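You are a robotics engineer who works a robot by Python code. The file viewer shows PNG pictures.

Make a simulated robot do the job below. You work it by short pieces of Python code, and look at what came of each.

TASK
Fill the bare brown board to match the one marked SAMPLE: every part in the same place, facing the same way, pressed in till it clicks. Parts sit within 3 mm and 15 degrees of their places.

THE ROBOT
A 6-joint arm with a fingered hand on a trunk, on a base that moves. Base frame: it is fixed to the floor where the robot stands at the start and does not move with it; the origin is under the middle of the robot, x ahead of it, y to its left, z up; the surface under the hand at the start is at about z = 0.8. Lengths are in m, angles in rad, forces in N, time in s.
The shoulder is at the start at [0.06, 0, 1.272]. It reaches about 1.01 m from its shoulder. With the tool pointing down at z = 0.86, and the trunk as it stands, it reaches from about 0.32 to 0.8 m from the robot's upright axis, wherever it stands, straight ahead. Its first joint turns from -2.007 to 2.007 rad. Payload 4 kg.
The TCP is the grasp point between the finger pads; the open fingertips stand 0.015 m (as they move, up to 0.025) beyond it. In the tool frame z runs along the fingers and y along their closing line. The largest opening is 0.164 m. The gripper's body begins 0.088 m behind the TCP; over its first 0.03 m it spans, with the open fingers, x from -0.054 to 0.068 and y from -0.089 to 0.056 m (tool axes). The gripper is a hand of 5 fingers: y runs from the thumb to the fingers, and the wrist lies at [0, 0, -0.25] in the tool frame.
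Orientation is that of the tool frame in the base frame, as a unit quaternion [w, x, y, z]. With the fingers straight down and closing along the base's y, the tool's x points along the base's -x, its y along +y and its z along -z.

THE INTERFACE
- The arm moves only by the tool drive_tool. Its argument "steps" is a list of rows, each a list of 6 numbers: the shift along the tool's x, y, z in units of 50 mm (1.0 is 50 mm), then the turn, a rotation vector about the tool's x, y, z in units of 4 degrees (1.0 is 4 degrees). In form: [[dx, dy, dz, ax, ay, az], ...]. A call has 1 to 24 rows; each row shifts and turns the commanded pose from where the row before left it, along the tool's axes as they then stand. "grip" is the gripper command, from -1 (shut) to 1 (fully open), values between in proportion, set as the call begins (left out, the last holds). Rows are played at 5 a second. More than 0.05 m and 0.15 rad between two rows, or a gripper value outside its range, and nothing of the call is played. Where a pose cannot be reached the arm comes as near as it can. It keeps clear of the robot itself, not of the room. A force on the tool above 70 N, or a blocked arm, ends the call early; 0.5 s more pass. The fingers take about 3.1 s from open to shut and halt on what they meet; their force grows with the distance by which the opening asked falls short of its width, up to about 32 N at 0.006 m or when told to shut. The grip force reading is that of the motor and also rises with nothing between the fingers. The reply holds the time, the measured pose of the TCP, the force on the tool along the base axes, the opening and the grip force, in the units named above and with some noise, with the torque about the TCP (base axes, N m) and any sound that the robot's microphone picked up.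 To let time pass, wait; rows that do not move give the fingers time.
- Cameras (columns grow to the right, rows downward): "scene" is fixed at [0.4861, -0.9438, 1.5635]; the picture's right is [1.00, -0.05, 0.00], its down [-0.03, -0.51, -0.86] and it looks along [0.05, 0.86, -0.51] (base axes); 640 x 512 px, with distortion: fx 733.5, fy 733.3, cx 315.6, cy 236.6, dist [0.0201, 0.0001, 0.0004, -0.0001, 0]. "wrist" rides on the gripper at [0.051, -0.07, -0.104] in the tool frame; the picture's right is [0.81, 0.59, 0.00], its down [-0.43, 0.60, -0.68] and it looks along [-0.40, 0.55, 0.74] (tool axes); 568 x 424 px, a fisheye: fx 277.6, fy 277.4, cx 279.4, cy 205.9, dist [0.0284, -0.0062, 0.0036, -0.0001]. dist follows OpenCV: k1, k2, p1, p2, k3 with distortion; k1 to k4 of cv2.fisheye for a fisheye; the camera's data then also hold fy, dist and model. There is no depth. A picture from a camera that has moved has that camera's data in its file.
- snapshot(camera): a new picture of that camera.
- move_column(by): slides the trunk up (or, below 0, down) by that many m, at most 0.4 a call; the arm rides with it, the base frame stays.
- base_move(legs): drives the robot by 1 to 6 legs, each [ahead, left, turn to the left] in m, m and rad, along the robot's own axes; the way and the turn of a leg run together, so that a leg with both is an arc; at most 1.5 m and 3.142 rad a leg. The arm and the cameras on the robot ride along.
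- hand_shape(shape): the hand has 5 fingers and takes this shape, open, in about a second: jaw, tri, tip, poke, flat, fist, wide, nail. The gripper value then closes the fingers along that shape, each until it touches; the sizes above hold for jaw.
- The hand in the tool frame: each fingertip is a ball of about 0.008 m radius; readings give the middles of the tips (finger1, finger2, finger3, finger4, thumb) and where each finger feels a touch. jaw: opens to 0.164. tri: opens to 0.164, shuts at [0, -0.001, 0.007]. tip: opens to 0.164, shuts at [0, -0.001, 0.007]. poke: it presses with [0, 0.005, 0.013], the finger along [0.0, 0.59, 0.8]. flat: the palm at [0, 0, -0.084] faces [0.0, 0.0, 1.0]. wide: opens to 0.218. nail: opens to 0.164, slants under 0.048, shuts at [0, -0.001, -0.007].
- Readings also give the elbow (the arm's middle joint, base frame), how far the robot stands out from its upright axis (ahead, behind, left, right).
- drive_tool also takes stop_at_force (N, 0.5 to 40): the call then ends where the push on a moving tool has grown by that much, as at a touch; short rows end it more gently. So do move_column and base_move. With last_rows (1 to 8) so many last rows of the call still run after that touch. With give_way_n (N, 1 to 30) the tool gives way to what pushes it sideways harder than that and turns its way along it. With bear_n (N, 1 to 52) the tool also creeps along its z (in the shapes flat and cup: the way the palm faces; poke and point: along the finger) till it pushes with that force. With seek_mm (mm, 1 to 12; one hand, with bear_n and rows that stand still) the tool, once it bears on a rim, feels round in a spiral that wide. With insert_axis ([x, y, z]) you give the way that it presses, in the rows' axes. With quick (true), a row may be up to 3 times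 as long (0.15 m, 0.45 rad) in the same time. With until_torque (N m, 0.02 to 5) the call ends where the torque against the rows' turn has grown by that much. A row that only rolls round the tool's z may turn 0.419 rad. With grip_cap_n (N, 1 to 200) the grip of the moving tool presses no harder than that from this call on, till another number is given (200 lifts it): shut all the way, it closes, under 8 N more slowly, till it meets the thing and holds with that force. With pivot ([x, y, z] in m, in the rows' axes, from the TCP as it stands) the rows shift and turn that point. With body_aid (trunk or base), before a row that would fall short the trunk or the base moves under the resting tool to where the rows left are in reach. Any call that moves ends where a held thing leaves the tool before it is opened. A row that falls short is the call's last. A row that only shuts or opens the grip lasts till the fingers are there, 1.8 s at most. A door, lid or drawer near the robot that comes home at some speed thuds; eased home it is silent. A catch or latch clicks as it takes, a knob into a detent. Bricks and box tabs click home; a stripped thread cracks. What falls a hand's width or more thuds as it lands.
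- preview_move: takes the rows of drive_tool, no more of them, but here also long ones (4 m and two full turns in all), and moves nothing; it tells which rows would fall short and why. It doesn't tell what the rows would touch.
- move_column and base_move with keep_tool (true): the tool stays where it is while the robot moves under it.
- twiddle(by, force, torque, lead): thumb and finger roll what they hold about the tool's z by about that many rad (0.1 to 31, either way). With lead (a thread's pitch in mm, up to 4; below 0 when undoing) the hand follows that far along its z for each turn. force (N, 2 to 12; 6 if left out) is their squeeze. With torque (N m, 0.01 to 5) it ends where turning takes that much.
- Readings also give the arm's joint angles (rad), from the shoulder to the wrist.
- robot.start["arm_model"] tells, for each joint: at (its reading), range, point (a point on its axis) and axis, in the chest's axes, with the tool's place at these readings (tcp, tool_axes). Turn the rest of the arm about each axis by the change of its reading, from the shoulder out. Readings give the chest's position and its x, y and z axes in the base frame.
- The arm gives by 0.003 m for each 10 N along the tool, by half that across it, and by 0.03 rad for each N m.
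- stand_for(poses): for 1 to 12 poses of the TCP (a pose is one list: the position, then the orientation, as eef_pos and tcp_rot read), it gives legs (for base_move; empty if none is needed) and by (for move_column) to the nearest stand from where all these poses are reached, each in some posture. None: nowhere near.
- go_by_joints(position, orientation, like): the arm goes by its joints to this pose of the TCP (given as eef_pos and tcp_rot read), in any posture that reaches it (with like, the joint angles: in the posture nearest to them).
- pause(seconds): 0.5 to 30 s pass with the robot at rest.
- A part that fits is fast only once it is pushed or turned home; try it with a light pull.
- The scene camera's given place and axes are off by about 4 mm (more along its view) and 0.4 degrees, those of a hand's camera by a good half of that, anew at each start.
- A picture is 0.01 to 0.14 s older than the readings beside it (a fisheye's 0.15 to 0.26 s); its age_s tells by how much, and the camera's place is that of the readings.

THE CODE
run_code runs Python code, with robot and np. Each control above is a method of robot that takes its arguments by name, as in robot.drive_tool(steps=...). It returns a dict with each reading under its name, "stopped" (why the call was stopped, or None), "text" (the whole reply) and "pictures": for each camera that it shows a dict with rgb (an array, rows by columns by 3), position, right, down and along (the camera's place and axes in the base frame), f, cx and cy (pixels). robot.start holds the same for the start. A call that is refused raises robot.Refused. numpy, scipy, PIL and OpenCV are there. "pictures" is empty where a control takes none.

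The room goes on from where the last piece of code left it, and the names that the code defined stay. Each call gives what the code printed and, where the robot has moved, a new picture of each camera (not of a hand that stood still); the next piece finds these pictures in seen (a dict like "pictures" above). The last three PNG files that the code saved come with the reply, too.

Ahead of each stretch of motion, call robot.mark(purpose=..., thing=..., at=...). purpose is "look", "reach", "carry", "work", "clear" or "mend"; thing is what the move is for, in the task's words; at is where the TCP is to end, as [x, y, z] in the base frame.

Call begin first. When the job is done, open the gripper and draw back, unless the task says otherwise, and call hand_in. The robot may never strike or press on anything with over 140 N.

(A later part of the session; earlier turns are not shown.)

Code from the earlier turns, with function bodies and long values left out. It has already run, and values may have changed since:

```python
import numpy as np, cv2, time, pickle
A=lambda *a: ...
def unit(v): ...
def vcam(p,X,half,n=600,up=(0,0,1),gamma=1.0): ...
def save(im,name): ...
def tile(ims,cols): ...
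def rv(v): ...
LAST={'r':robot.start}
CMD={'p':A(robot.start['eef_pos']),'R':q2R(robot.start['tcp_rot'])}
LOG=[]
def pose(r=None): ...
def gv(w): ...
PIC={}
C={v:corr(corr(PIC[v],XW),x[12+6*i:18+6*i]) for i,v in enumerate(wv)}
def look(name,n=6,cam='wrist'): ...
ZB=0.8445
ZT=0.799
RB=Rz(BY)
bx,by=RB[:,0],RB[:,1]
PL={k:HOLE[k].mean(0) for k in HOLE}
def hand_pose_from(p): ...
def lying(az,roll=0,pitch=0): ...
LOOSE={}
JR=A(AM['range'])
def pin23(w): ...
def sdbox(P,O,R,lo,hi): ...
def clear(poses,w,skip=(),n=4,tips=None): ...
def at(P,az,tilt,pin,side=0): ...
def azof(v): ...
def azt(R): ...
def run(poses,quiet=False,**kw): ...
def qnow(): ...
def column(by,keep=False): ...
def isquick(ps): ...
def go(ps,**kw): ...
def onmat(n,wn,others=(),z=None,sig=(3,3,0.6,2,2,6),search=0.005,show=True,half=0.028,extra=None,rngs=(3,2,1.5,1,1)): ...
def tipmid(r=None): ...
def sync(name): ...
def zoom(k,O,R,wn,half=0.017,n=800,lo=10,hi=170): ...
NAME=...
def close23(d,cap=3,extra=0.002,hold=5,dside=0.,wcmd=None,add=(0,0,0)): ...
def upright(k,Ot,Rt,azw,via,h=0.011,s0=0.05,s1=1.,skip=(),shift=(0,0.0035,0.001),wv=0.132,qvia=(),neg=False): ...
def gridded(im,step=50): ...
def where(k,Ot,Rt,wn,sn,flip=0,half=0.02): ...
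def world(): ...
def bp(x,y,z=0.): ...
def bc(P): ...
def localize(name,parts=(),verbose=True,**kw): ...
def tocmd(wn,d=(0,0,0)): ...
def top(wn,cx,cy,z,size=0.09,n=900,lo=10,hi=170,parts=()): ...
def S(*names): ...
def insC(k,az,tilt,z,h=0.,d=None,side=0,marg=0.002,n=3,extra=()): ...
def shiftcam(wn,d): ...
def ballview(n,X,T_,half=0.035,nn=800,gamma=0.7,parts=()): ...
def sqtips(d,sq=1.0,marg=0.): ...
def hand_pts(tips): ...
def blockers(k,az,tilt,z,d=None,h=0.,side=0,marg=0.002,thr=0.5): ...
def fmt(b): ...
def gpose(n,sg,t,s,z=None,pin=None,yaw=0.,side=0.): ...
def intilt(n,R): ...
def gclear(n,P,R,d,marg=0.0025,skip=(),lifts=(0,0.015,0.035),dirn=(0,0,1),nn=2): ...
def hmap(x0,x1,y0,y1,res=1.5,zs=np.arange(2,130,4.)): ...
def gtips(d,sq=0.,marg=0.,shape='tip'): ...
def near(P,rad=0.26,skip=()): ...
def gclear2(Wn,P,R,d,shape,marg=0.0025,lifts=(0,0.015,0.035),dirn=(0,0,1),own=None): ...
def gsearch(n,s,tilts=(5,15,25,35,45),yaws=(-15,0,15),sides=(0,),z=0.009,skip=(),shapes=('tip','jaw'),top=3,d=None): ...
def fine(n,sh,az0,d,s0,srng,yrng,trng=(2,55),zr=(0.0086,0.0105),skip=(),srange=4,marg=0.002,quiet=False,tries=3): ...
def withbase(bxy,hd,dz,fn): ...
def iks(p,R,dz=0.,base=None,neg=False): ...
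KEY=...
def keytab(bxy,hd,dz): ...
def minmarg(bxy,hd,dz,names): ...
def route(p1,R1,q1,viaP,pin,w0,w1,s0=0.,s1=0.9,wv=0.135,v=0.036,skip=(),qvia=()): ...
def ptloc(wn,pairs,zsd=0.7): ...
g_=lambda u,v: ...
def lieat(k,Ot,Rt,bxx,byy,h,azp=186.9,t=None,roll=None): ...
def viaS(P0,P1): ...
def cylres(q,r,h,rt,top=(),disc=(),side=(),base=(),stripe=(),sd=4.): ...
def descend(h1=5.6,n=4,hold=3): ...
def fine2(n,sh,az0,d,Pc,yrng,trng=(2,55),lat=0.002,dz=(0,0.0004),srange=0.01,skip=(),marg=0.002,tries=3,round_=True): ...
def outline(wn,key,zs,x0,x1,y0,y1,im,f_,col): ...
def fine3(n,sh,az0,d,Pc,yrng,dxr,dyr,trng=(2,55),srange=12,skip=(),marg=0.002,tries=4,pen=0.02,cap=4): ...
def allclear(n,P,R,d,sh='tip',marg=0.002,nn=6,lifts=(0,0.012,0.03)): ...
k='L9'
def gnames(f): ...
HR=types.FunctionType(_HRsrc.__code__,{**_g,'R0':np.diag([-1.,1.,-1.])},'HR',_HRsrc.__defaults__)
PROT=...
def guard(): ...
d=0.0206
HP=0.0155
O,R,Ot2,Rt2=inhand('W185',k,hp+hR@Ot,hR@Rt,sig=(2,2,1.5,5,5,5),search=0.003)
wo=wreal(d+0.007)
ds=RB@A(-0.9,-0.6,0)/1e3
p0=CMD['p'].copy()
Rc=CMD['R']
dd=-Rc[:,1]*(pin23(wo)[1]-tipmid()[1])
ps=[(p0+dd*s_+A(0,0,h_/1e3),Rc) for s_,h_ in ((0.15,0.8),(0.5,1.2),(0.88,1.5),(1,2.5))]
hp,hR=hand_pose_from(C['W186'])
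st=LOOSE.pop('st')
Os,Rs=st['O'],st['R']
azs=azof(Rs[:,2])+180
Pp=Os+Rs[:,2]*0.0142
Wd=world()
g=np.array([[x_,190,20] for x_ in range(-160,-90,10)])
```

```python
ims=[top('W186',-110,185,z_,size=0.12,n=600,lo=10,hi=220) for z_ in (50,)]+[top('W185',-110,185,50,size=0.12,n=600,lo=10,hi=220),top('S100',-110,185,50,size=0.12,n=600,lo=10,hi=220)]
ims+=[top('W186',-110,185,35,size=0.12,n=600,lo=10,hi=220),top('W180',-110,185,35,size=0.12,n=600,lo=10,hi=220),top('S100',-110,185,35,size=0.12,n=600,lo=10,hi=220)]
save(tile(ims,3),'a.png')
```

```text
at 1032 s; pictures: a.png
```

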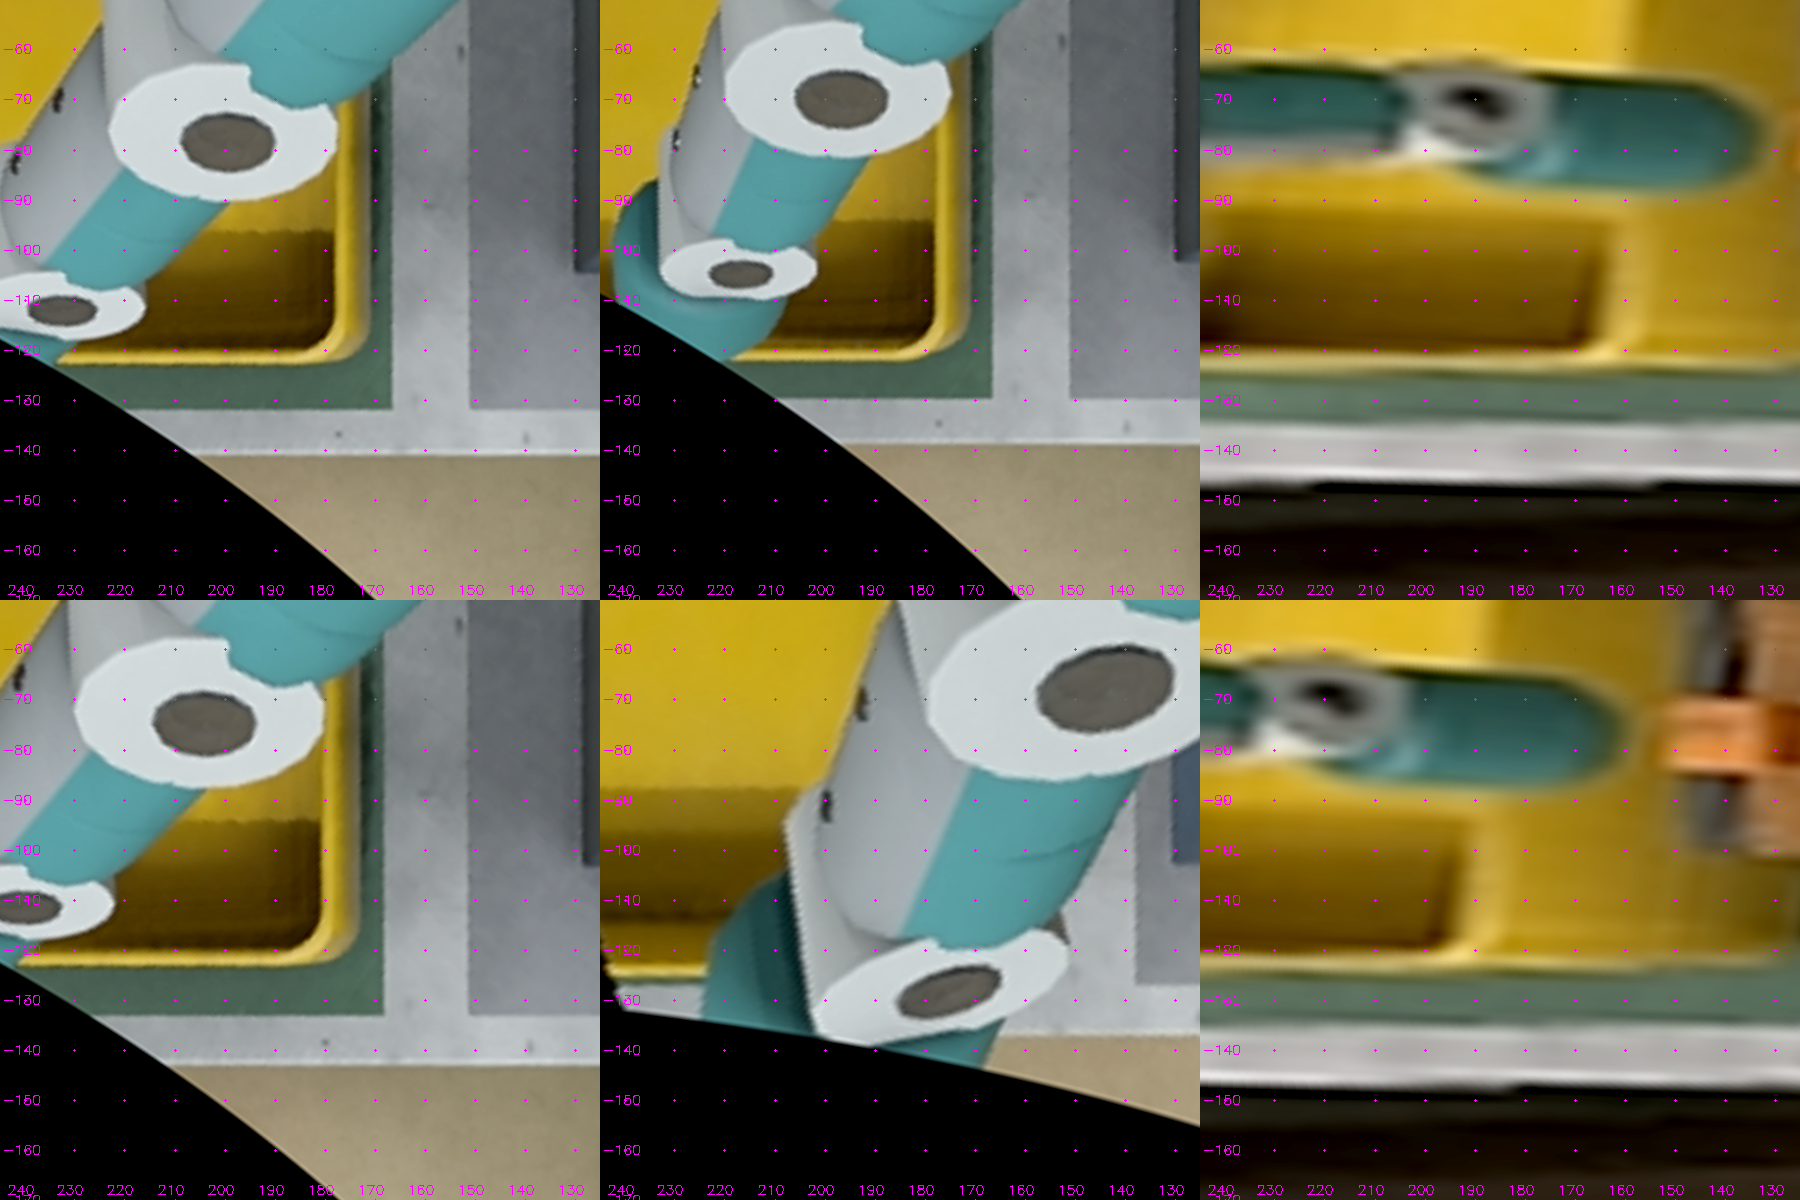

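```python
_world2=world
def world():
    W_=_world2()
    W_['bin']=lambda P:np.maximum(sdbox(P,bp(0,0,0),RB,(-0.1145,0.183,-0.2),(0.02,0.30,0.2))-0.009,P[:,2]-ZT-0.043)
    return W_
PROT['world']=world
def mg(p,R,dz,ng):
    q_,m_=iks(p,R,dz=dz,neg=ng)
    if q_ is None: return '--'
    j=np.argmin(np.minimum(q_-JR[:,0],JR[:,1]-q_)+9*(np.arange(7)==2)); return '%.2f(q%d)'%(m_,j)
for dz in (0,-0.05,-0.08,-0.11,-0.14):
    out=['lbJ16 '+mg(*at(Pp,12+6.9,-52,pin23(wo)),dz,True),'lbSt '+mg(*at(bp(-96,-15,54),6.9,-54,pin23(0.04)),dz,True)]
    for kk,t in (('L9',38),('L14',34),('T8',20),('V12',32),('L6',38),('F17',36),('K18',38)):
        out.append(kk+' '+mg(*at(PL[kk]+A(0,0,0.014),186.9,t,pin23(0.032)),dz,True))
    out.append('lane '+mg(*at(bp(106,-118,9),-49,26,pin23(0.045)),dz,False)); out.append('C15 '+mg(*at(PL['C15']+A(0,0,0.016),6.9,32,pin23(0.02)),dz,False))
    print(dz,' '.join(out))
LOOSE['st']=dict(k=k,O=Os,R=Rs)
def realclear(P,R,d,skip=()):
    T_=A([[0.101,-0.033,-0.001],[d/2+0.007,0.0186*(d/2+0.007)/0.0173,0.0058],[-d/2-0.007,0.0186*(d/2+0.007)/0.0173,0.0058],[-0.101,-0.033,-0.001],[0,-0.0188*(d/2+0.007)/0.0173,0.0055]])
    return clear([(P-R@T_[[1,2]].mean(0),R)],0.03,skip=skip,n=3,tips=T_)
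for t in (-50,-52,-54):
    for az_ in (8,10,12,14): print(t,az_,realclear(Pp,HR(az_+6.9,t),d,['st']))
LOOSE.pop('st')
for t in (36,38,40):
    for sd in (-7,0,7): print(t,sd,realclear(PL['L9']+A(0,0,0.0142),HR(186.9,t,sd),d))
```

```text
0 lbJ16 0.50(q5) lbSt 0.39(q3) L9 -0.07(q6) L14 -0.08(q6) T8 0.57(q3) V12 0.27(q6) L6 0.36(q6) F17 0.12(q6) K18 -0.07(q6) lane 0.65(q5) C15 0.45(q5)
-0.05 lbJ16 0.42(q3) lbSt 0.28(q3) L9 0.05(q6) L14 0.07(q6) T8 0.51(q3) V12 0.44(q6) L6 0.49(q6) F17 0.26(q6) K18 0.07(q6) lane 0.61(q5) C15 0.39(q5)
-0.08 lbJ16 0.37(q3) lbSt 0.23(q3) L9 0.14(q6) L14 0.19(q6) T8 0.49(q3) V12 0.44(q3) L6 0.57(q6) F17 0.37(q6) K18 0.17(q6) lane 0.58(q5) C15 0.35(q5)
-0.11 lbJ16 0.33(q3) lbSt 0.18(q3) L9 0.22(q3) L14 0.19(q3) T8 0.47(q3) V12 0.41(q3) L6 0.58(q3) F17 0.35(q3) K18 0.22(q3) lane 0.55(q5) C15 0.30(q5)
-0.14 lbJ16 0.30(q3) lbSt 0.13(q3) L9 0.20(q3) L14 0.17(q3) T8 0.43(q4) V12 0.40(q3) L6 0.56(q3) F17 0.33(q3) K18 0.20(q3) lane 0.51(q5) C15 0.26(q5)
-50 8 [(-6.4, 'board', 'f4.0', 0), (-1.8, 'bin', 'f1.0', 0), (0.3, 'bJ16', 'f2.0', 0)]
-50 10 [(-10.1, 'board', 'f4.0', 0), (0.3, 'bJ16', 'f2.0', 0), (1.5, 'bin', 'f1.0', 0)]
-50 12 [(-13.8, 'board', 'f4.0', 0), (0.2, 'bJ16', 'f2.0', 0), (4.7, 'bin', 'f1.0', 0)]
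-50 14 [(-17.5, 'board', 'f4.0', 0), (0.1, 'bJ16', 'f2.0', 0), (8.0, 'bin', 'f1.0', 0)]
-52 8 [(-7.6, 'board', 'f4.0', 0), (-3.0, 'bin', 'f1.0', 0), (0.3, 'bJ16', 'f2.0', 0)]
-52 10 [(-11.3, 'board', 'f4.0', 0), (0.3, 'bJ16', 'f2.0', 0), (0.3, 'bin', 'f1.0', 0)]
-52 12 [(-15.0, 'board', 'f4.0', 0), (0.2, 'bJ16', 'f2.0', 0), (3.5, 'bin', 'f1.0', 0)]
-52 14 [(-18.7, 'board', 'f4.0', 0), (0.1, 'bJ16', 'f2.0', 0), (6.8, 'bin', 'f1.0', 0)]
-54 8 [(-8.9, 'board', 'f4.0', 0), (-4.3, 'bin', 'f1.0', 0), (0.3, 'bJ16', 'f2.0', 0)]
-54 10 [(-12.6, 'board', 'f4.0', 0), (-1.0, 'bin', 'f1.0', 0), (0.3, 'bJ16', 'f2.0', 0)]
-54 12 [(-16.3, 'board', 'f4.0', 0), (0.2, 'bJ16', 'f2.0', 0), (2.2, 'bin', 'f1.0', 0)]
-54 14 [(-20.0, 'board', 'f4.0', 0), (0.1, 'bJ16', 'f2.0', 0), (5.5, 'bin', 'f1.0', 0)]
36 -7 [(0.6, 'bQ4', 'th.n', 0), (3.8, 'bC10', 'f2.0', 0), (4.5, 'board', 'f2.0', 0)]
36 0 [(0.8, 'bQ4', 'th.0', 0), (5.2, 'bC10', 'f2.0', 0), (5.9, 'board', 'f2.n', 0)]
36 7 [(-2.2, 'bC2', 'f4.0', 0), (0.6, 'bQ4', 'th.n', 0), (1.9, 'bC13', 'f3.1', 0)]
38 -7 [(1.3, 'bQ4', 'th.n', 0), (3.8, 'bC10', 'f2.0', 0), (4.5, 'board', 'f2.0', 0)]
38 0 [(1.6, 'bQ4', 'th.n', 0), (5.2, 'bC10', 'f2.0', 0), (6.0, 'board', 'f2.n', 0)]
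38 7 [(-0.6, 'bC2', 'f4.0', 0), (1.3, 'bC13', 'f3.1', 0), (1.3, 'bQ4', 'th.n', 0)]
40 -7 [(2.4, 'bQ4', 'th.n', 0), (3.8, 'bC10', 'f2.0', 0), (4.6, 'board', 'f2.0', 0)]
40 0 [(2.7, 'bQ4', 'th.n', 0), (5.3, 'bC10', 'f2.0', 0), (6.1, 'board', 'f2.n', 0)]
40 7 [(0.6, 'bC13', 'f3.2', 0), (0.9, 'bC2', 'f4.0', 0), (2.4, 'bQ4', 'th.n', 0)]
at 1032 s; pictures: none, as the robot has not moved
```

```python
print(type(LOG[-1]),len(LOG))
rows=[]
for e in LOG:
    try:
        if e['shape']=='tip' and e['width']<0.06 and e['touch'][1] and e['touch'][2]:
            T_=A(e['fingertips'])*1e3; rows.append((e['grasp_force'],e['width']*1e3,(T_[0,0]-T_[3,0])/2,(T_[0,1]+T_[3,1])/2,(T_[0,2]+T_[3,2])/2,(T_[1,0]-T_[2,0])/2,(T_[1,1]+T_[2,1])/2,(T_[1,2]+T_[2,2])/2,T_[4,1],T_[4,2]))
    except Exception as ex_: pass
rows=A(rows); print(len(rows))
for lo_,hi_ in ((0,1),(1,2),(2,2.8),(2.8,3.4),(3.4,4.2),(4.2,5),(5,6),(6,9)):
    m_=(rows[:,0]>=lo_)&(rows[:,0]<hi_)
    if m_.any(): print(lo_,hi_,m_.sum(),np.round(np.median(rows[m_],0),1), 'dy %.1f'%np.median(rows[m_,6]-rows[m_,5]*0.809/0.5878))
print(np.round(A(LOG[-3]['fingertips'])*1e3,1))
for t in (40,44,48,52): print(t,realclear(PL['L9']+A(0,0,0.0142),HR(186.9,t,0),d),mg(*at(PL['L9']+A(0,0,0.014),186.9,t,pin23(0.032)),-0.1,True))
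```

```text
<class 'dict'> 267
135
0 1 19 [  0.1  38.  112.2 -36.2 -10.4  16.2  22.    6.4 -26.9   8.2] dy -0.3
1 2 3 [  1.7  36.1 106.2 -34.5  -4.6  17.6  20.2   6.5 -23.1   5.9] dy -4.2
2 2.8 1 [  2.7  52.2 103.8 -33.2  -3.4  18.8  24.6   5.2 -30.9   4.8] dy -1.3
2.8 3.4 11 [  2.9  36.2 102.6 -33.2  -3.   17.4  20.    6.1 -22.6   4.8] dy -3.4
3.4 4.2 17 [  3.6  32.3  99.9 -32.   -0.6  17.   19.6   6.1 -18.8   4.8] dy -2.9
4.2 5 12 [  4.6  38.4  95.5 -31.1   1.8  18.2  20.2   6.1 -21.    4.8] dy -4.9
5 6 5 [  5.5  22.4  91.3 -29.9   3.8  12.1  13.2   5.2 -11.1   4.3] dy -3.8
6 9 56 [  6.8  31.2  89.5 -29.1   4.8  16.5  15.1   4.9 -15.6   3.4] dy -5.8
[[100.1 -31.9  -0.9]
 [ 17.7  18.5   5.4]
 [-17.   18.7   6.7]
 [-99.2 -31.7   0.8]
 [  0.3 -18.8   5.5]]
40 [(2.7, 'bQ4', 'th.n', 0), (5.3, 'bC10', 'f2.0', 0), (6.1, 'board', 'f2.n', 0)] 0.17(q6)
44 [(5.2, 'bQ4', 'th.n', 0), (5.3, 'bC10', 'f2.0', 0), (5.5, 'bC13', 'f3.1', 0)] 0.08(q6)
48 [(5.1, 'bC13', 'f3.1', 0), (5.4, 'bC10', 'f2.0', 0), (6.0, 'board', 'f2.0', 0)] 0.01(q6)
52 [(4.7, 'board', 'f2.1', 0), (5.0, 'bJ20', 'f2.2', 0), (5.2, 'bC13', 'f3.1', 0)] -0.04(q6)
at 1032 s; pictures: none, as the robot has not moved
```

```python
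guard(); LB=-48; azL=7+6.9; pin=pin23(wo); P0=CMD['p']+CMD['R']@pin; Ph=Pp+A(0,0,0.013)
pb,Rb=at(Ph,azL,LB,pin); qb,mb=iks(pb,Rb,neg=True); print(np.round(qb,2),mb)
LOOSE['st']=dict(k=k,O=Os,R=Rs)
ps=route(pb,Rb,qb,[(0.25,Ph+A(0,0,0.001)),(0.6,Ph+A(0,0,0.004))],pin,wo,wo,s0=0.05,s1=1.0,wv=0.125)
LOOSE.pop('st')
```

```text
[-0.64  1.02  0.    2.05  1.24 -0.81 -0.09] 0.5190381791789318
  crossing band -0.5 0.5 5
13 rows every row is in reach [(3.1, 'st', 'f3.0', 0), (8.5, 'bJ16', 'f2.n', 0), (11.4, 'board', 'th.0', 12), (15.6, 'bin', 'f1.0', 12)]
at 1032 s; pictures: scene, wrist
```

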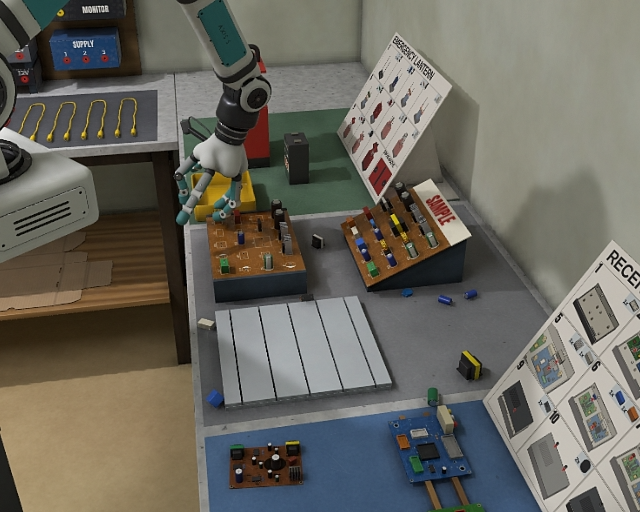

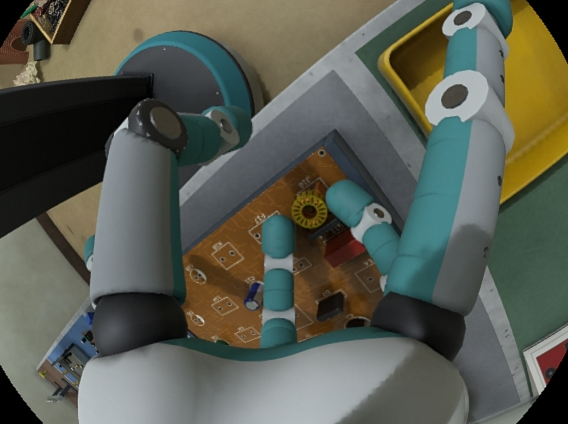

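```python
robot.mark(purpose='reach',thing=NAME[k],at=list(pb)); r=go(ps+[ps[-1]])
if not r['stopped'] and qnow()[5]<0:
    column(-0.10,True); print(np.round(qnow(),2),LAST['r']['chest position'],'err',np.round((pose()[0]-CMD['p'])*1e3,1))
    look('W187',10); print(localize('W187',[(k,Os,Rs)])); hp,hR=hand_pose_from(C['W187']); print('hand-cmd',np.round((hp-CMD['p'])*1e3,1),'tips',bc(hp+hR@tipmid()))
    q,im=zoom(k,Os,Rs,'W187',half=0.03,n=700,lo=10,hi=170); save(tile([im,ballview('W187',Pp,hp+A(LAST['r']['fingertips'])[[1,2]]@hR.T,half=0.03,nn=700,parts=[('J16',PL['J16'],RB)])],2),'a.png')
```

```text
t 1034.7 p [0.3399 0.3379 0.8634] err [-1.5  0.3  2. ] rot [-0.2 -0.  -0. ] F [0.2, -0.2, 0.3] w 0.0538 gf 0.1   
  q [-0.644, 1.018, 0.0, 2.058, 1.244, -0.813, -0.086]
t 1036.6 p [0.3396 0.3362 0.8633] err [-1.8 -1.4  1.9] rot [-0.2  0.   0.1] F [0.8, 0.7, 0.2] w 0.0538 gf 0.0   
  chest [0.0612, -0.1338, 1.1806]
[-0.64  0.74  0.    2.19  1.38 -0.77 -0.28] [0.0612, -0.1338, 1.1806] err [-1.8 -1.4  1.9]
localize: too few
False
hand-cmd [-1.2 -0.6  1.7] tips [-79.7  90.8  81.4]
at 1037 s; pictures: scene, wrist, a.png
```

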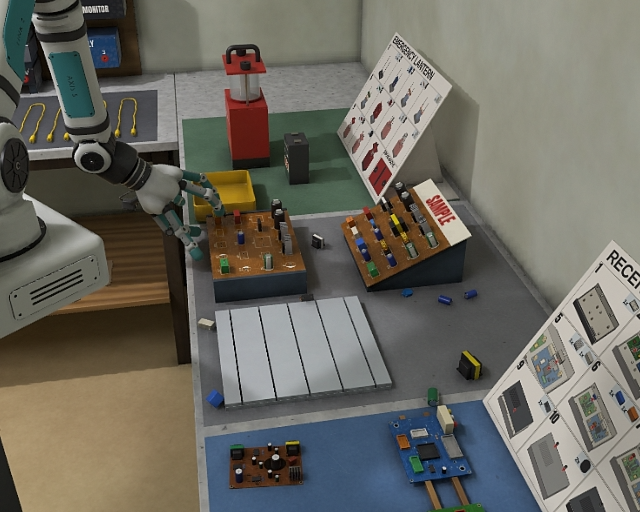

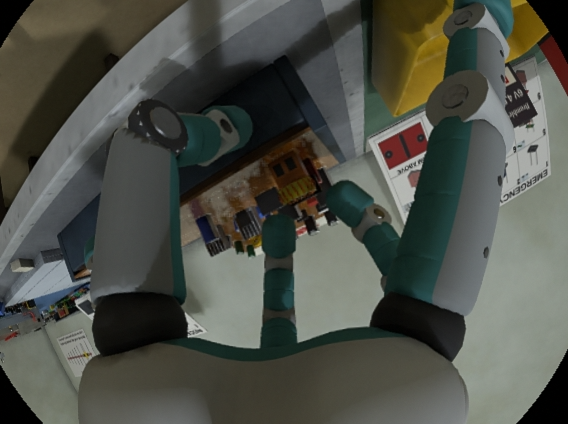

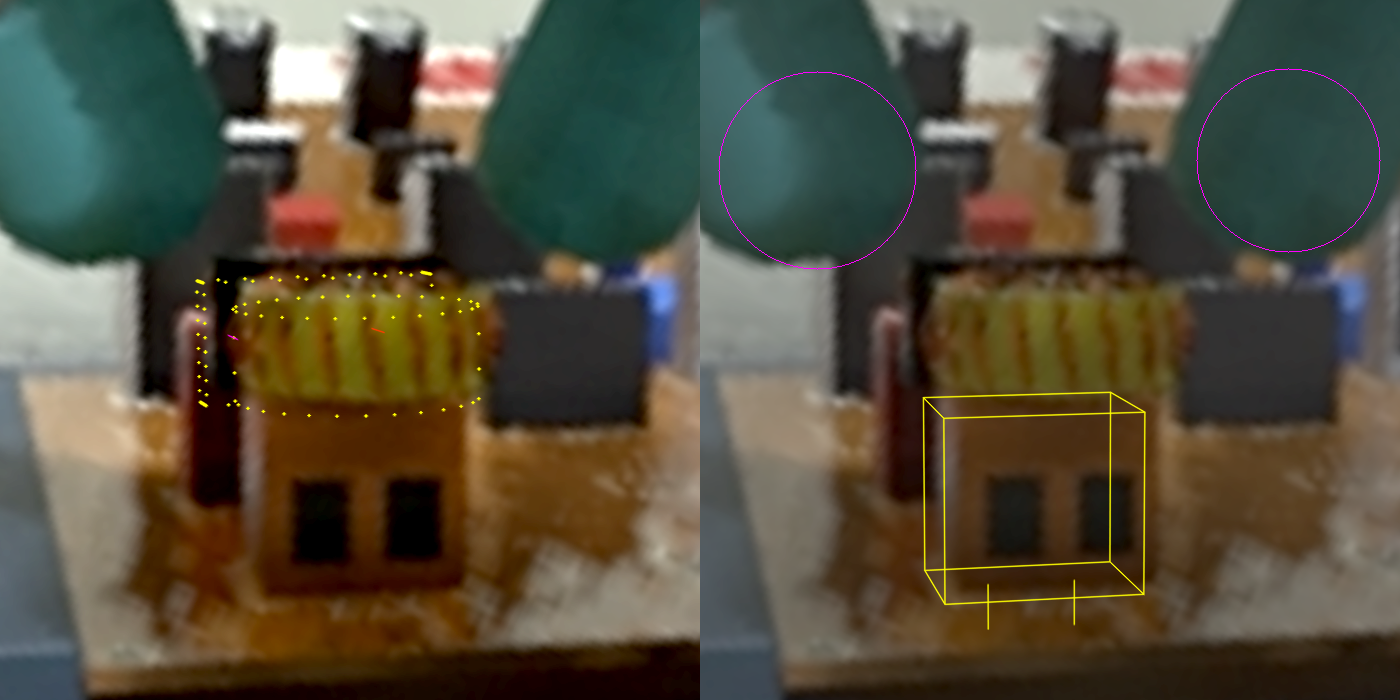

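```python
guard(); shiftcam('W187',RB@A(0,1.1,-1.1)/1e3); hp,hR=hand_pose_from(C['W187']); sync('W187'); pin=tipmid(); print('tips',bc(hp+hR@pin),'target',bc(Pp))
Rc=CMD['R']; Pa=hp+hR@pin; dv=Pp+A(0,0,0.0001)-Pa; p0=CMD['p'].copy()
ps=[(p0+dv*A(u,u,v),Rc) for u,v in ((0.6,0.25),(1,0.58),(1,0.86),(1,1))]
LOOSE['st']=dict(k=k,O=Os,R=Rs); print(clear(ps,wo,n=5)); LOOSE.pop('st')
robot.mark(purpose='reach',thing=NAME[k],at=list(ps[-1][0])); r=run(ps+[ps[-1]]*2)
look('W188',8); tocmd('W188'); hp,hR=hand_pose_from(C['W188'])
q,im=zoom(k,Os,Rs,'W188',half=0.03,n=700,lo=10,hi=170); save(tile([im,ballview('W188',Pp,hp+A(LAST['r']['fingertips'])[[1,2]]@hR.T,half=0.03,nn=700,parts=[('J16',PL['J16'],RB)])],2),'a.png')
```

```text
tips [-79.7  91.9  80.3] target [-77.7  91.4  65.6]
[(1.9, 'st', 'f3.0', 3), (2.9, 'bJ16', 'f2.0', 3), (10.0, 'table', 'th.0', 3), (10.6, 'board', 'th.0', 1), (14.8, 'bin', 'f1.0', 1)]
t 1037.8 p [0.341  0.3363 0.8483] err [-1.1 -1.6  0.8] rot [-0.2  0.1 -0. ] F [0.3, 0.23, 0.01] w 0.0538 gf 0.1   
moved [ 0.6  0.7 -0.2] [0. 0. 0.]
at 1038 s; pictures: scene, wrist, a.png
```

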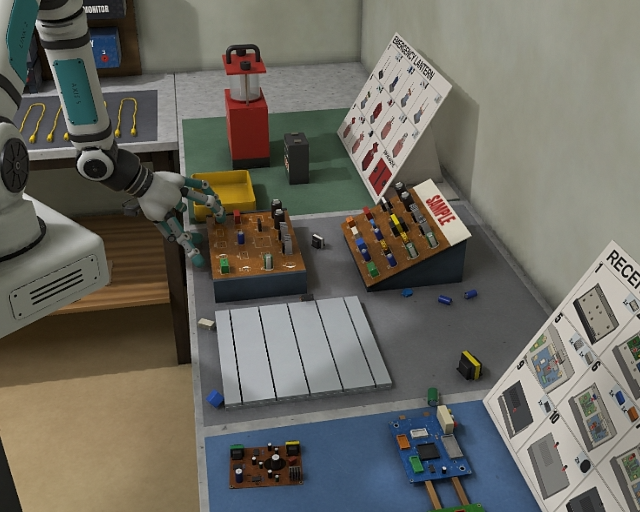

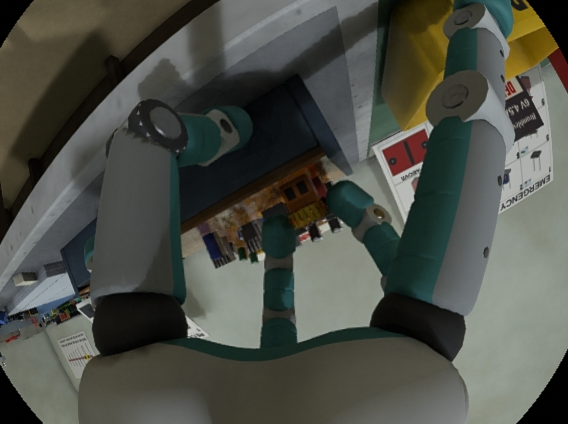

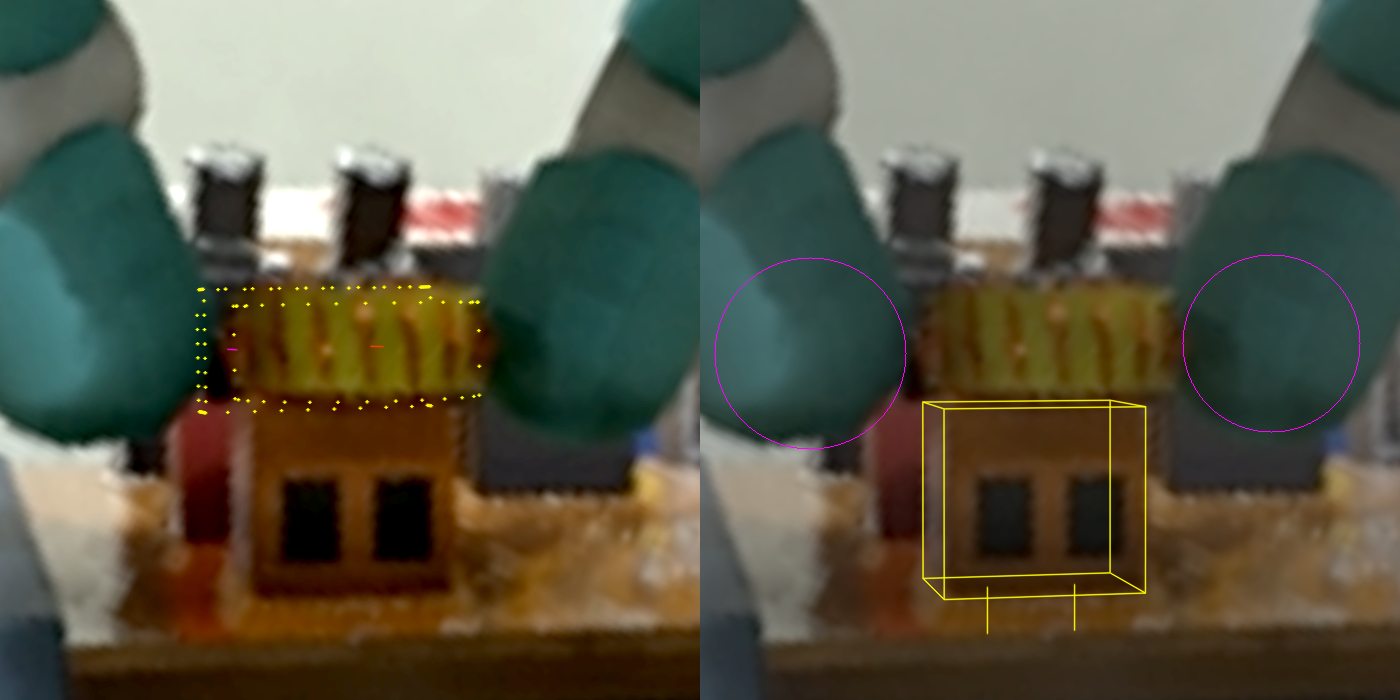

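```python
robot.mark(purpose='reach',thing=NAME[k],at=list(CMD['p']))
r=close23(d,2.0,extra=0.0025,add=A(0,0,0.0006)); print(np.round(A(r['fingertips'])*1e3,1).tolist())
look('W189',8); tocmd('W189'); hp,hR=hand_pose_from(C['W189'])
Rs2=lying(azof(Rs[:,2]),0); Rs2=Rs2 if Rs2[:,0]@Rs[:,0]>0 else lying(azof(Rs[:,2]),180)
cc=hp+hR@tipmid(); print('tips',bc(cc),'disc',bc(Pp))
q,im=zoom(k,Os,Rs,'W189',half=0.03,n=700,lo=10,hi=170); save(tile([im,ballview('W189',Pp,hp+A(LAST['r']['fingertips'])[[1,2]]@hR.T,half=0.03,nn=700,parts=[('J16',PL['J16'],RB)])],2),'a.png')
```

```text
t 1039.3 p [0.3461 0.337  0.8536] err [-0.8 -2.1  0.1] rot [-0.2  0.1 -0. ] F [-1.4, -0.4, -1.0] w 0.0369 gf 1.9   {2: [11.1, 19.7, 5.7], 3: [-11.2, 20.0, 6.8], 5: [-1.3, -20.3, 11.3]}
  tips [[17.5, 22.2, 6.6], [-17.0, 20.2, 6.9], [0.2, -24.6, 6.2]]
[[107.6, -34.8, -5.7], [17.5, 22.2, 6.6], [-17.0, 20.2, 6.9], [-107.8, -35.2, -6.5], [0.2, -24.6, 6.2]]
moved [0.6 0.6 1.4] [0. 0. 0.]
tips [-76.8  91.9  65.7] disc [-77.7  91.4  65.6]
at 1042 s; pictures: scene, wrist, a.png
```

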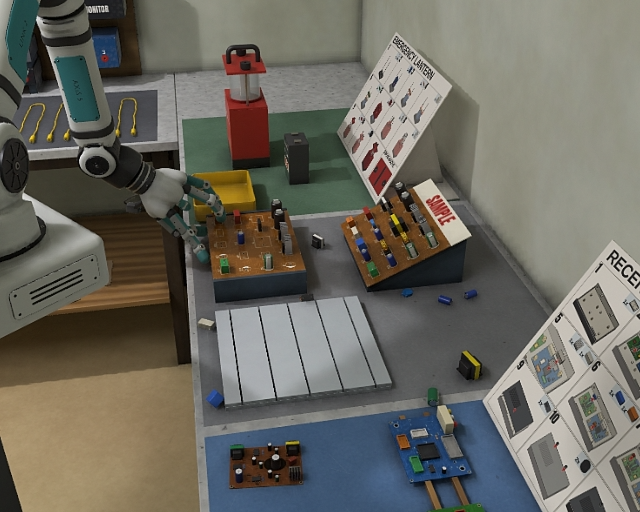

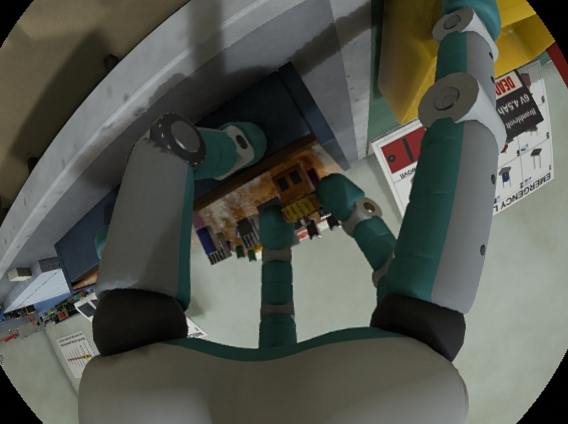

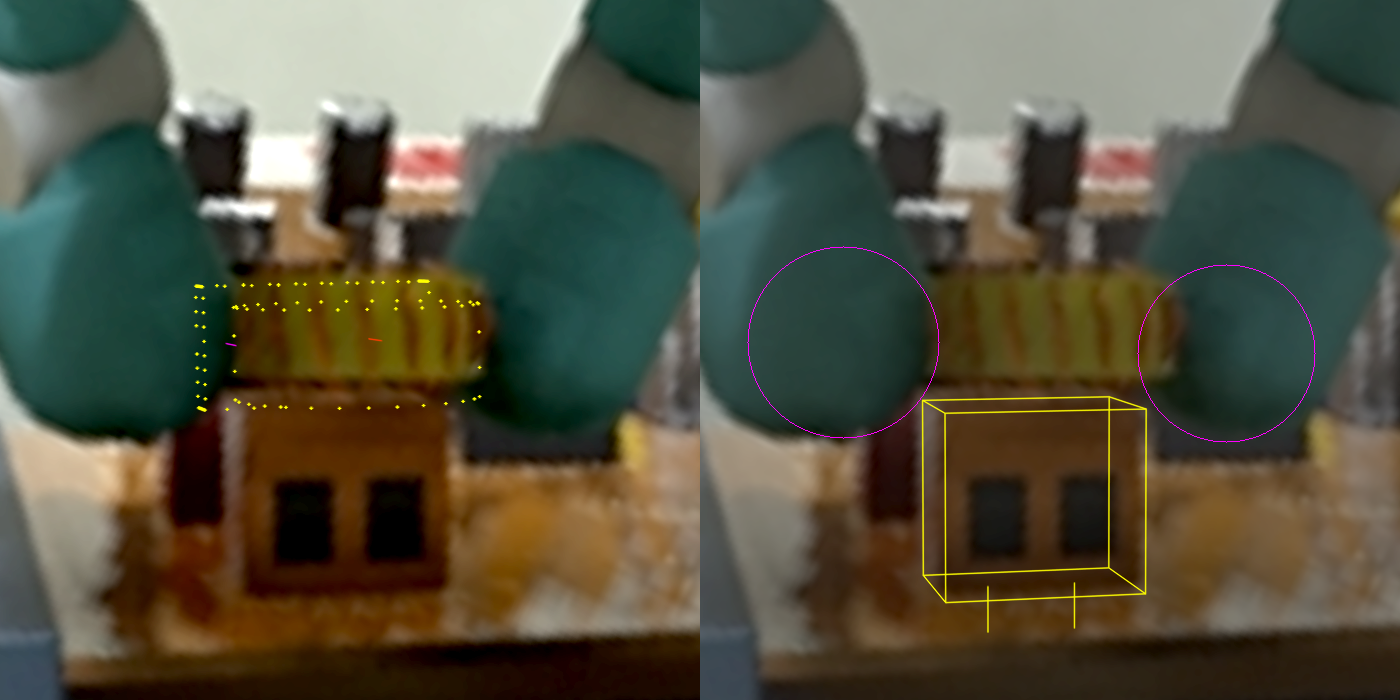

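```python
guard(); sync('W189')
Rs3=rv(np.cross(Rs2[:,2],A(0,0,1))*np.radians(3))@Rs2; print(np.degrees(np.arcsin(Rs3[2,2])))
cen_=hp+hR@tipmid()+A(0,0,0.0007); O_=cen_-Rs3[:,2]*0.0142; Ot,Rt=hR.T@(O_-hp),hR.T@Rs3
def viaP(P0,P1): return [(0.08,P0+A(0,0,0.007)-bx*0.006),(0.2,P0+A(0,0,0.03)-bx*0.008-by*0.012),(0.5,0.6*P0+0.4*P1+A(0,0,0.055)-bx*0.012),(0.85,P1+A(0,0,0.016)-bx*0.007)]
ps,flip,Ot2,ok=upright(k,Ot,Rt,186.9,viaP,h=0.011,s0=0.1,s1=0.92,shift=(0,0.002,0.001),neg=True,wv=0.19)
print(ok,len(ps),isquick(ps),[bc(p_+R_@tipmid()).round().tolist() for p_,R_ in ps])
```

```text
3.0000000000000133
flip 180 [-172.9   39.2] side 1.9 [-0.17  0.56  0.    2.33  1.18 -0.55  2.71] 0.24
20 rows, max 19 mm 0.18 rad clear [(-1.9, 'board', 'f4.0', 0), (-0.7, 'bin', 'f1.0', 0), (1.6, 'bJ16', 'f2.0', 0)]
  at the end [(0.3, 'bQ4', 'th.0', 0), (2.9, 'bC2', 'f4.0', 0), (2.9, 'board', 'f3.n', 0)]
  part clear [(5.0, 'board'), (17.8, 'bJ16'), (21.6, 'bC10')]
   every row is in reach
True 20 True [[-83.0, 91.0, 76.0], [-84.0, 87.0, 84.0], [-85.0, 81.0, 94.0], [-84.0, 75.0, 101.0], [-82.0, 69.0, 106.0], [-78.0, 63.0, 112.0], [-73.0, 56.0, 116.0], [-67.0, 48.0, 120.0], [-62.0, 41.0, 122.0], [-56.0, 32.0, 122.0], [-50.0, 21.0, 120.0], [-43.0, 7.0, 116.0], [-35.0, -7.0, 111.0], [-28.0, -21.0, 105.0], [-20.0, -34.0, 99.0], [-14.0, -44.0, 93.0], [-9.0, -49.0, 87.0], [-5.0, -50.0, 82.0], [-3.0, -51.0, 77.0], [-0.0, -50.0, 69.0]]
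at 1044 s; pictures: scene, wrist
```

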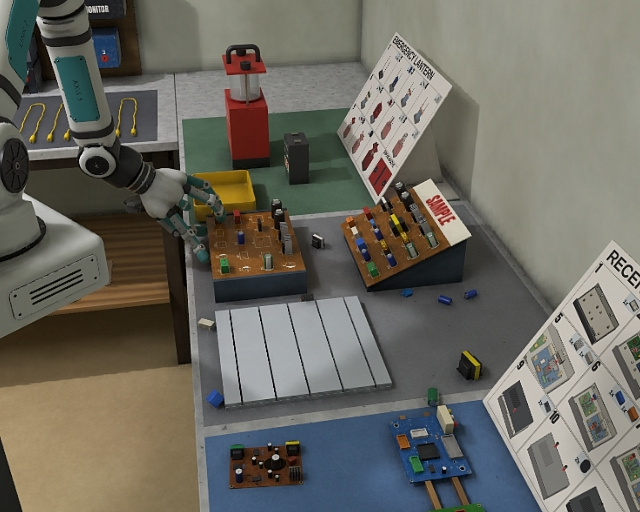

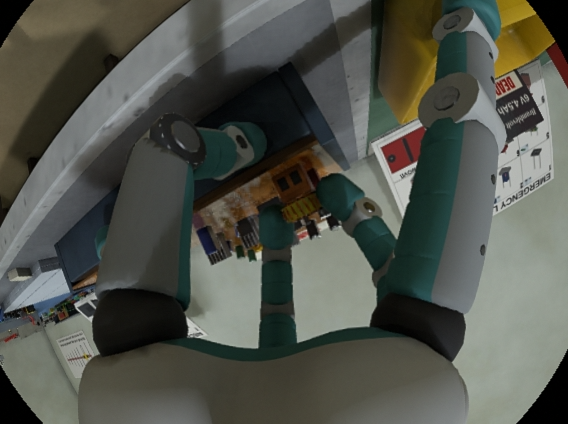

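```python
c=clear(ps[1:],0.032,n=4); print(c)
if c[0][0]>1.5:
    robot.mark(purpose='carry',thing=NAME[k],at=list(ps[-1][0]))
    r=run([(0.5*(CMD['p']+ps[0][0])-bx*0.001,CMD['R']),ps[0]],quiet=True); r=go(ps[1:]+[ps[-1]],grip_cap_n=4.8)
    O,R=where(k,Ot2,Rt,'W190','S101',flip)
```

```text
[(7.1, 'board', 'th.n', 0), (7.9, 'bC10', 'f2.0', 18), (9.9, 'bJ16', 'f4.0', 11), (11.6, 'bin', 'f1.0', 0)]
t 1049.6 p [0.4707 0.2133 0.8882] err [ 0.3 -1.2  2. ] rot [-0.1 -0.3  0.1] F [0.1, 0.4, 0.2] w 0.0349 gf 5.0   {2: [12.3, 18.1, 5.0], 3: [-10.9, 17.9, 4.8]}
  q [-0.166, 0.546, 0.0, 2.337, 1.18, -0.552, 2.707]
localize n 8 ['C19', 'C5', 'K18', 'L14', 'T8', 'V12'] shift mm [ 0.63 -0.46 -0.28] rot mrad [ 0.2 -0.1  0.3] px med 0.14 max 0.20 
hand-cmd [ 1.4 -0.3  1. ]
off mm [ 1.6 -0.6 11.9] pins [ 1.6 -0.6  7.9] rot deg [-0.1 -0.4  0.2]
at 1056 s; pictures: scene, wrist, a.png
```

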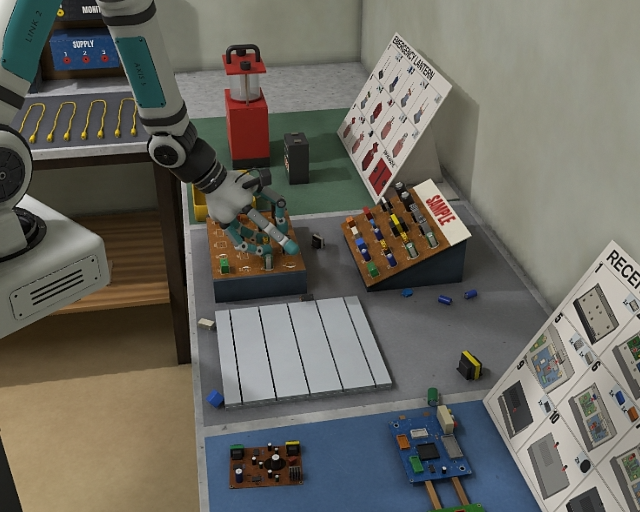

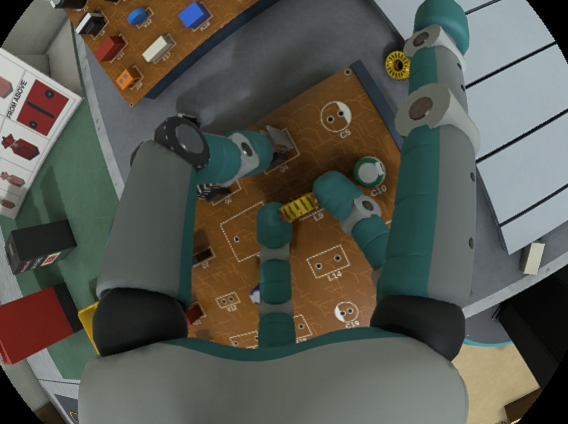

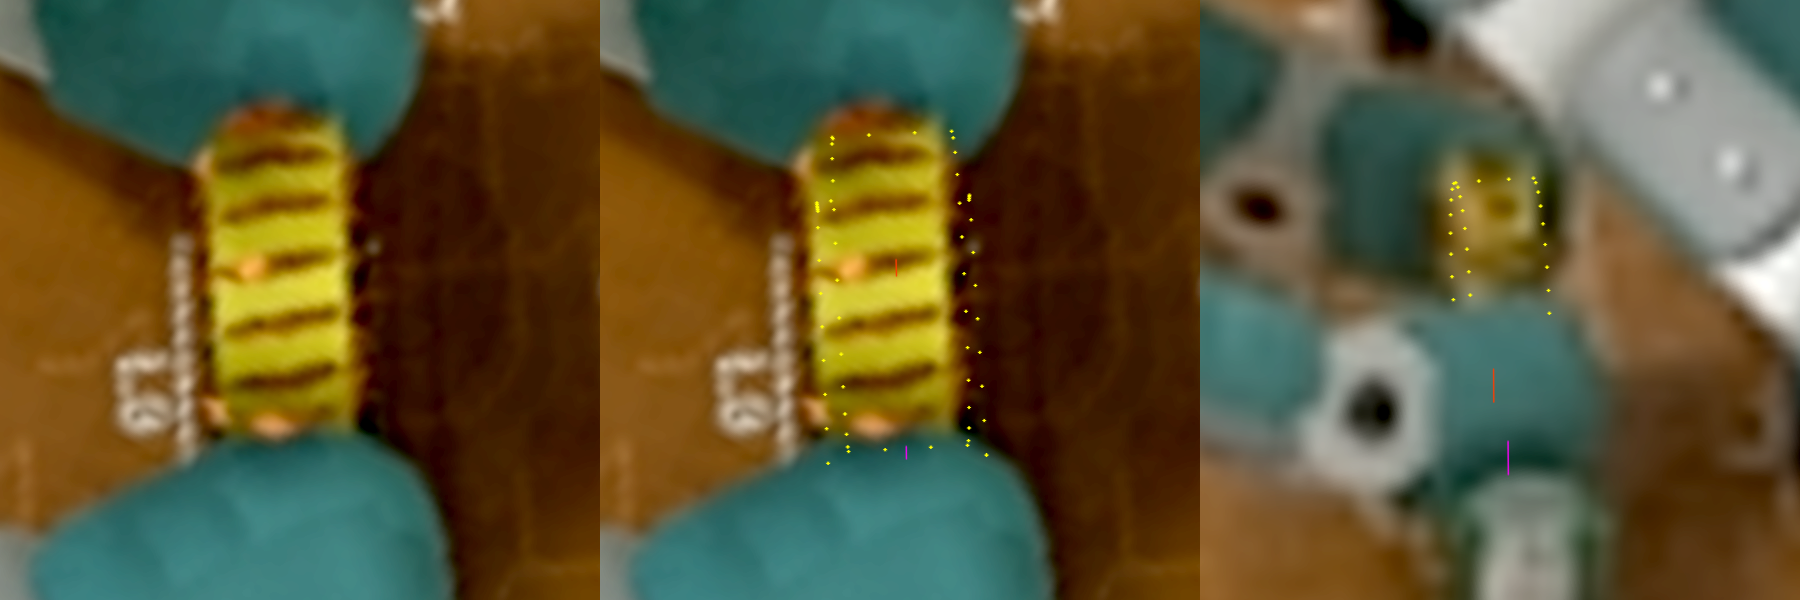

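```python
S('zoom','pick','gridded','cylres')
q,im=zoom(k,O,R,'W190',half=0.017,n=900,lo=5,hi=70)
q2=vcam(C['W190'],O+R[:,2]*0.008,0.017,900,gamma=1.0)
print(bc(C['W190']['position']), RB.T@unit(O-C['W190']['position']))
save(tile([gridded(q['rgb'].copy()),im],2),'a.png')
```

```text
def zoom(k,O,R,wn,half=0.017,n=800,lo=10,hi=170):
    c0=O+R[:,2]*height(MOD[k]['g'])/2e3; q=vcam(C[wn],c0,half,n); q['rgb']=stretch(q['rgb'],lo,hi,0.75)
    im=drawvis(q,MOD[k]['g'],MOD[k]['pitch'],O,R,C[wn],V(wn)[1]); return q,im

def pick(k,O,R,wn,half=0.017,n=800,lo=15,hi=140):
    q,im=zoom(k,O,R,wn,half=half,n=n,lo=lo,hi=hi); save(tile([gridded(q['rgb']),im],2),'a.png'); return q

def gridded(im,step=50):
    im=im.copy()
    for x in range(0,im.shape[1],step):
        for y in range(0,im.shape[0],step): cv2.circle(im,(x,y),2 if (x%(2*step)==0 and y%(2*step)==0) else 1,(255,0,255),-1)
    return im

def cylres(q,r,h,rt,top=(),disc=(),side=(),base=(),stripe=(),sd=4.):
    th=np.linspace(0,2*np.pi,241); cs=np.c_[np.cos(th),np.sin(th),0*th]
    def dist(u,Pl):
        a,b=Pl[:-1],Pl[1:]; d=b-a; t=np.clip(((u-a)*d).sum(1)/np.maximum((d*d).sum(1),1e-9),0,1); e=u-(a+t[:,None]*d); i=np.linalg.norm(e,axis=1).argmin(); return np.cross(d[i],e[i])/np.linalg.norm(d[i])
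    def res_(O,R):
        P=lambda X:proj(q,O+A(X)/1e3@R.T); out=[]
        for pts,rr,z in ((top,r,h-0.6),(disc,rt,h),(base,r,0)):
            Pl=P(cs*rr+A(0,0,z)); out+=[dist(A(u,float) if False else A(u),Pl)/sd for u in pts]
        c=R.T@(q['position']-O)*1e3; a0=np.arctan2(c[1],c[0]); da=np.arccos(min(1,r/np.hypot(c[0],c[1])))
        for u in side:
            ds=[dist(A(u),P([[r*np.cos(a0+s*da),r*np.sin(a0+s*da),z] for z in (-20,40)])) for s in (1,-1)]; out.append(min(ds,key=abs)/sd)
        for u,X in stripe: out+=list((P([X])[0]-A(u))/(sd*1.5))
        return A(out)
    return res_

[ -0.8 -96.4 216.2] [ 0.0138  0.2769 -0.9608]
at 1056 s; pictures: a.png
```

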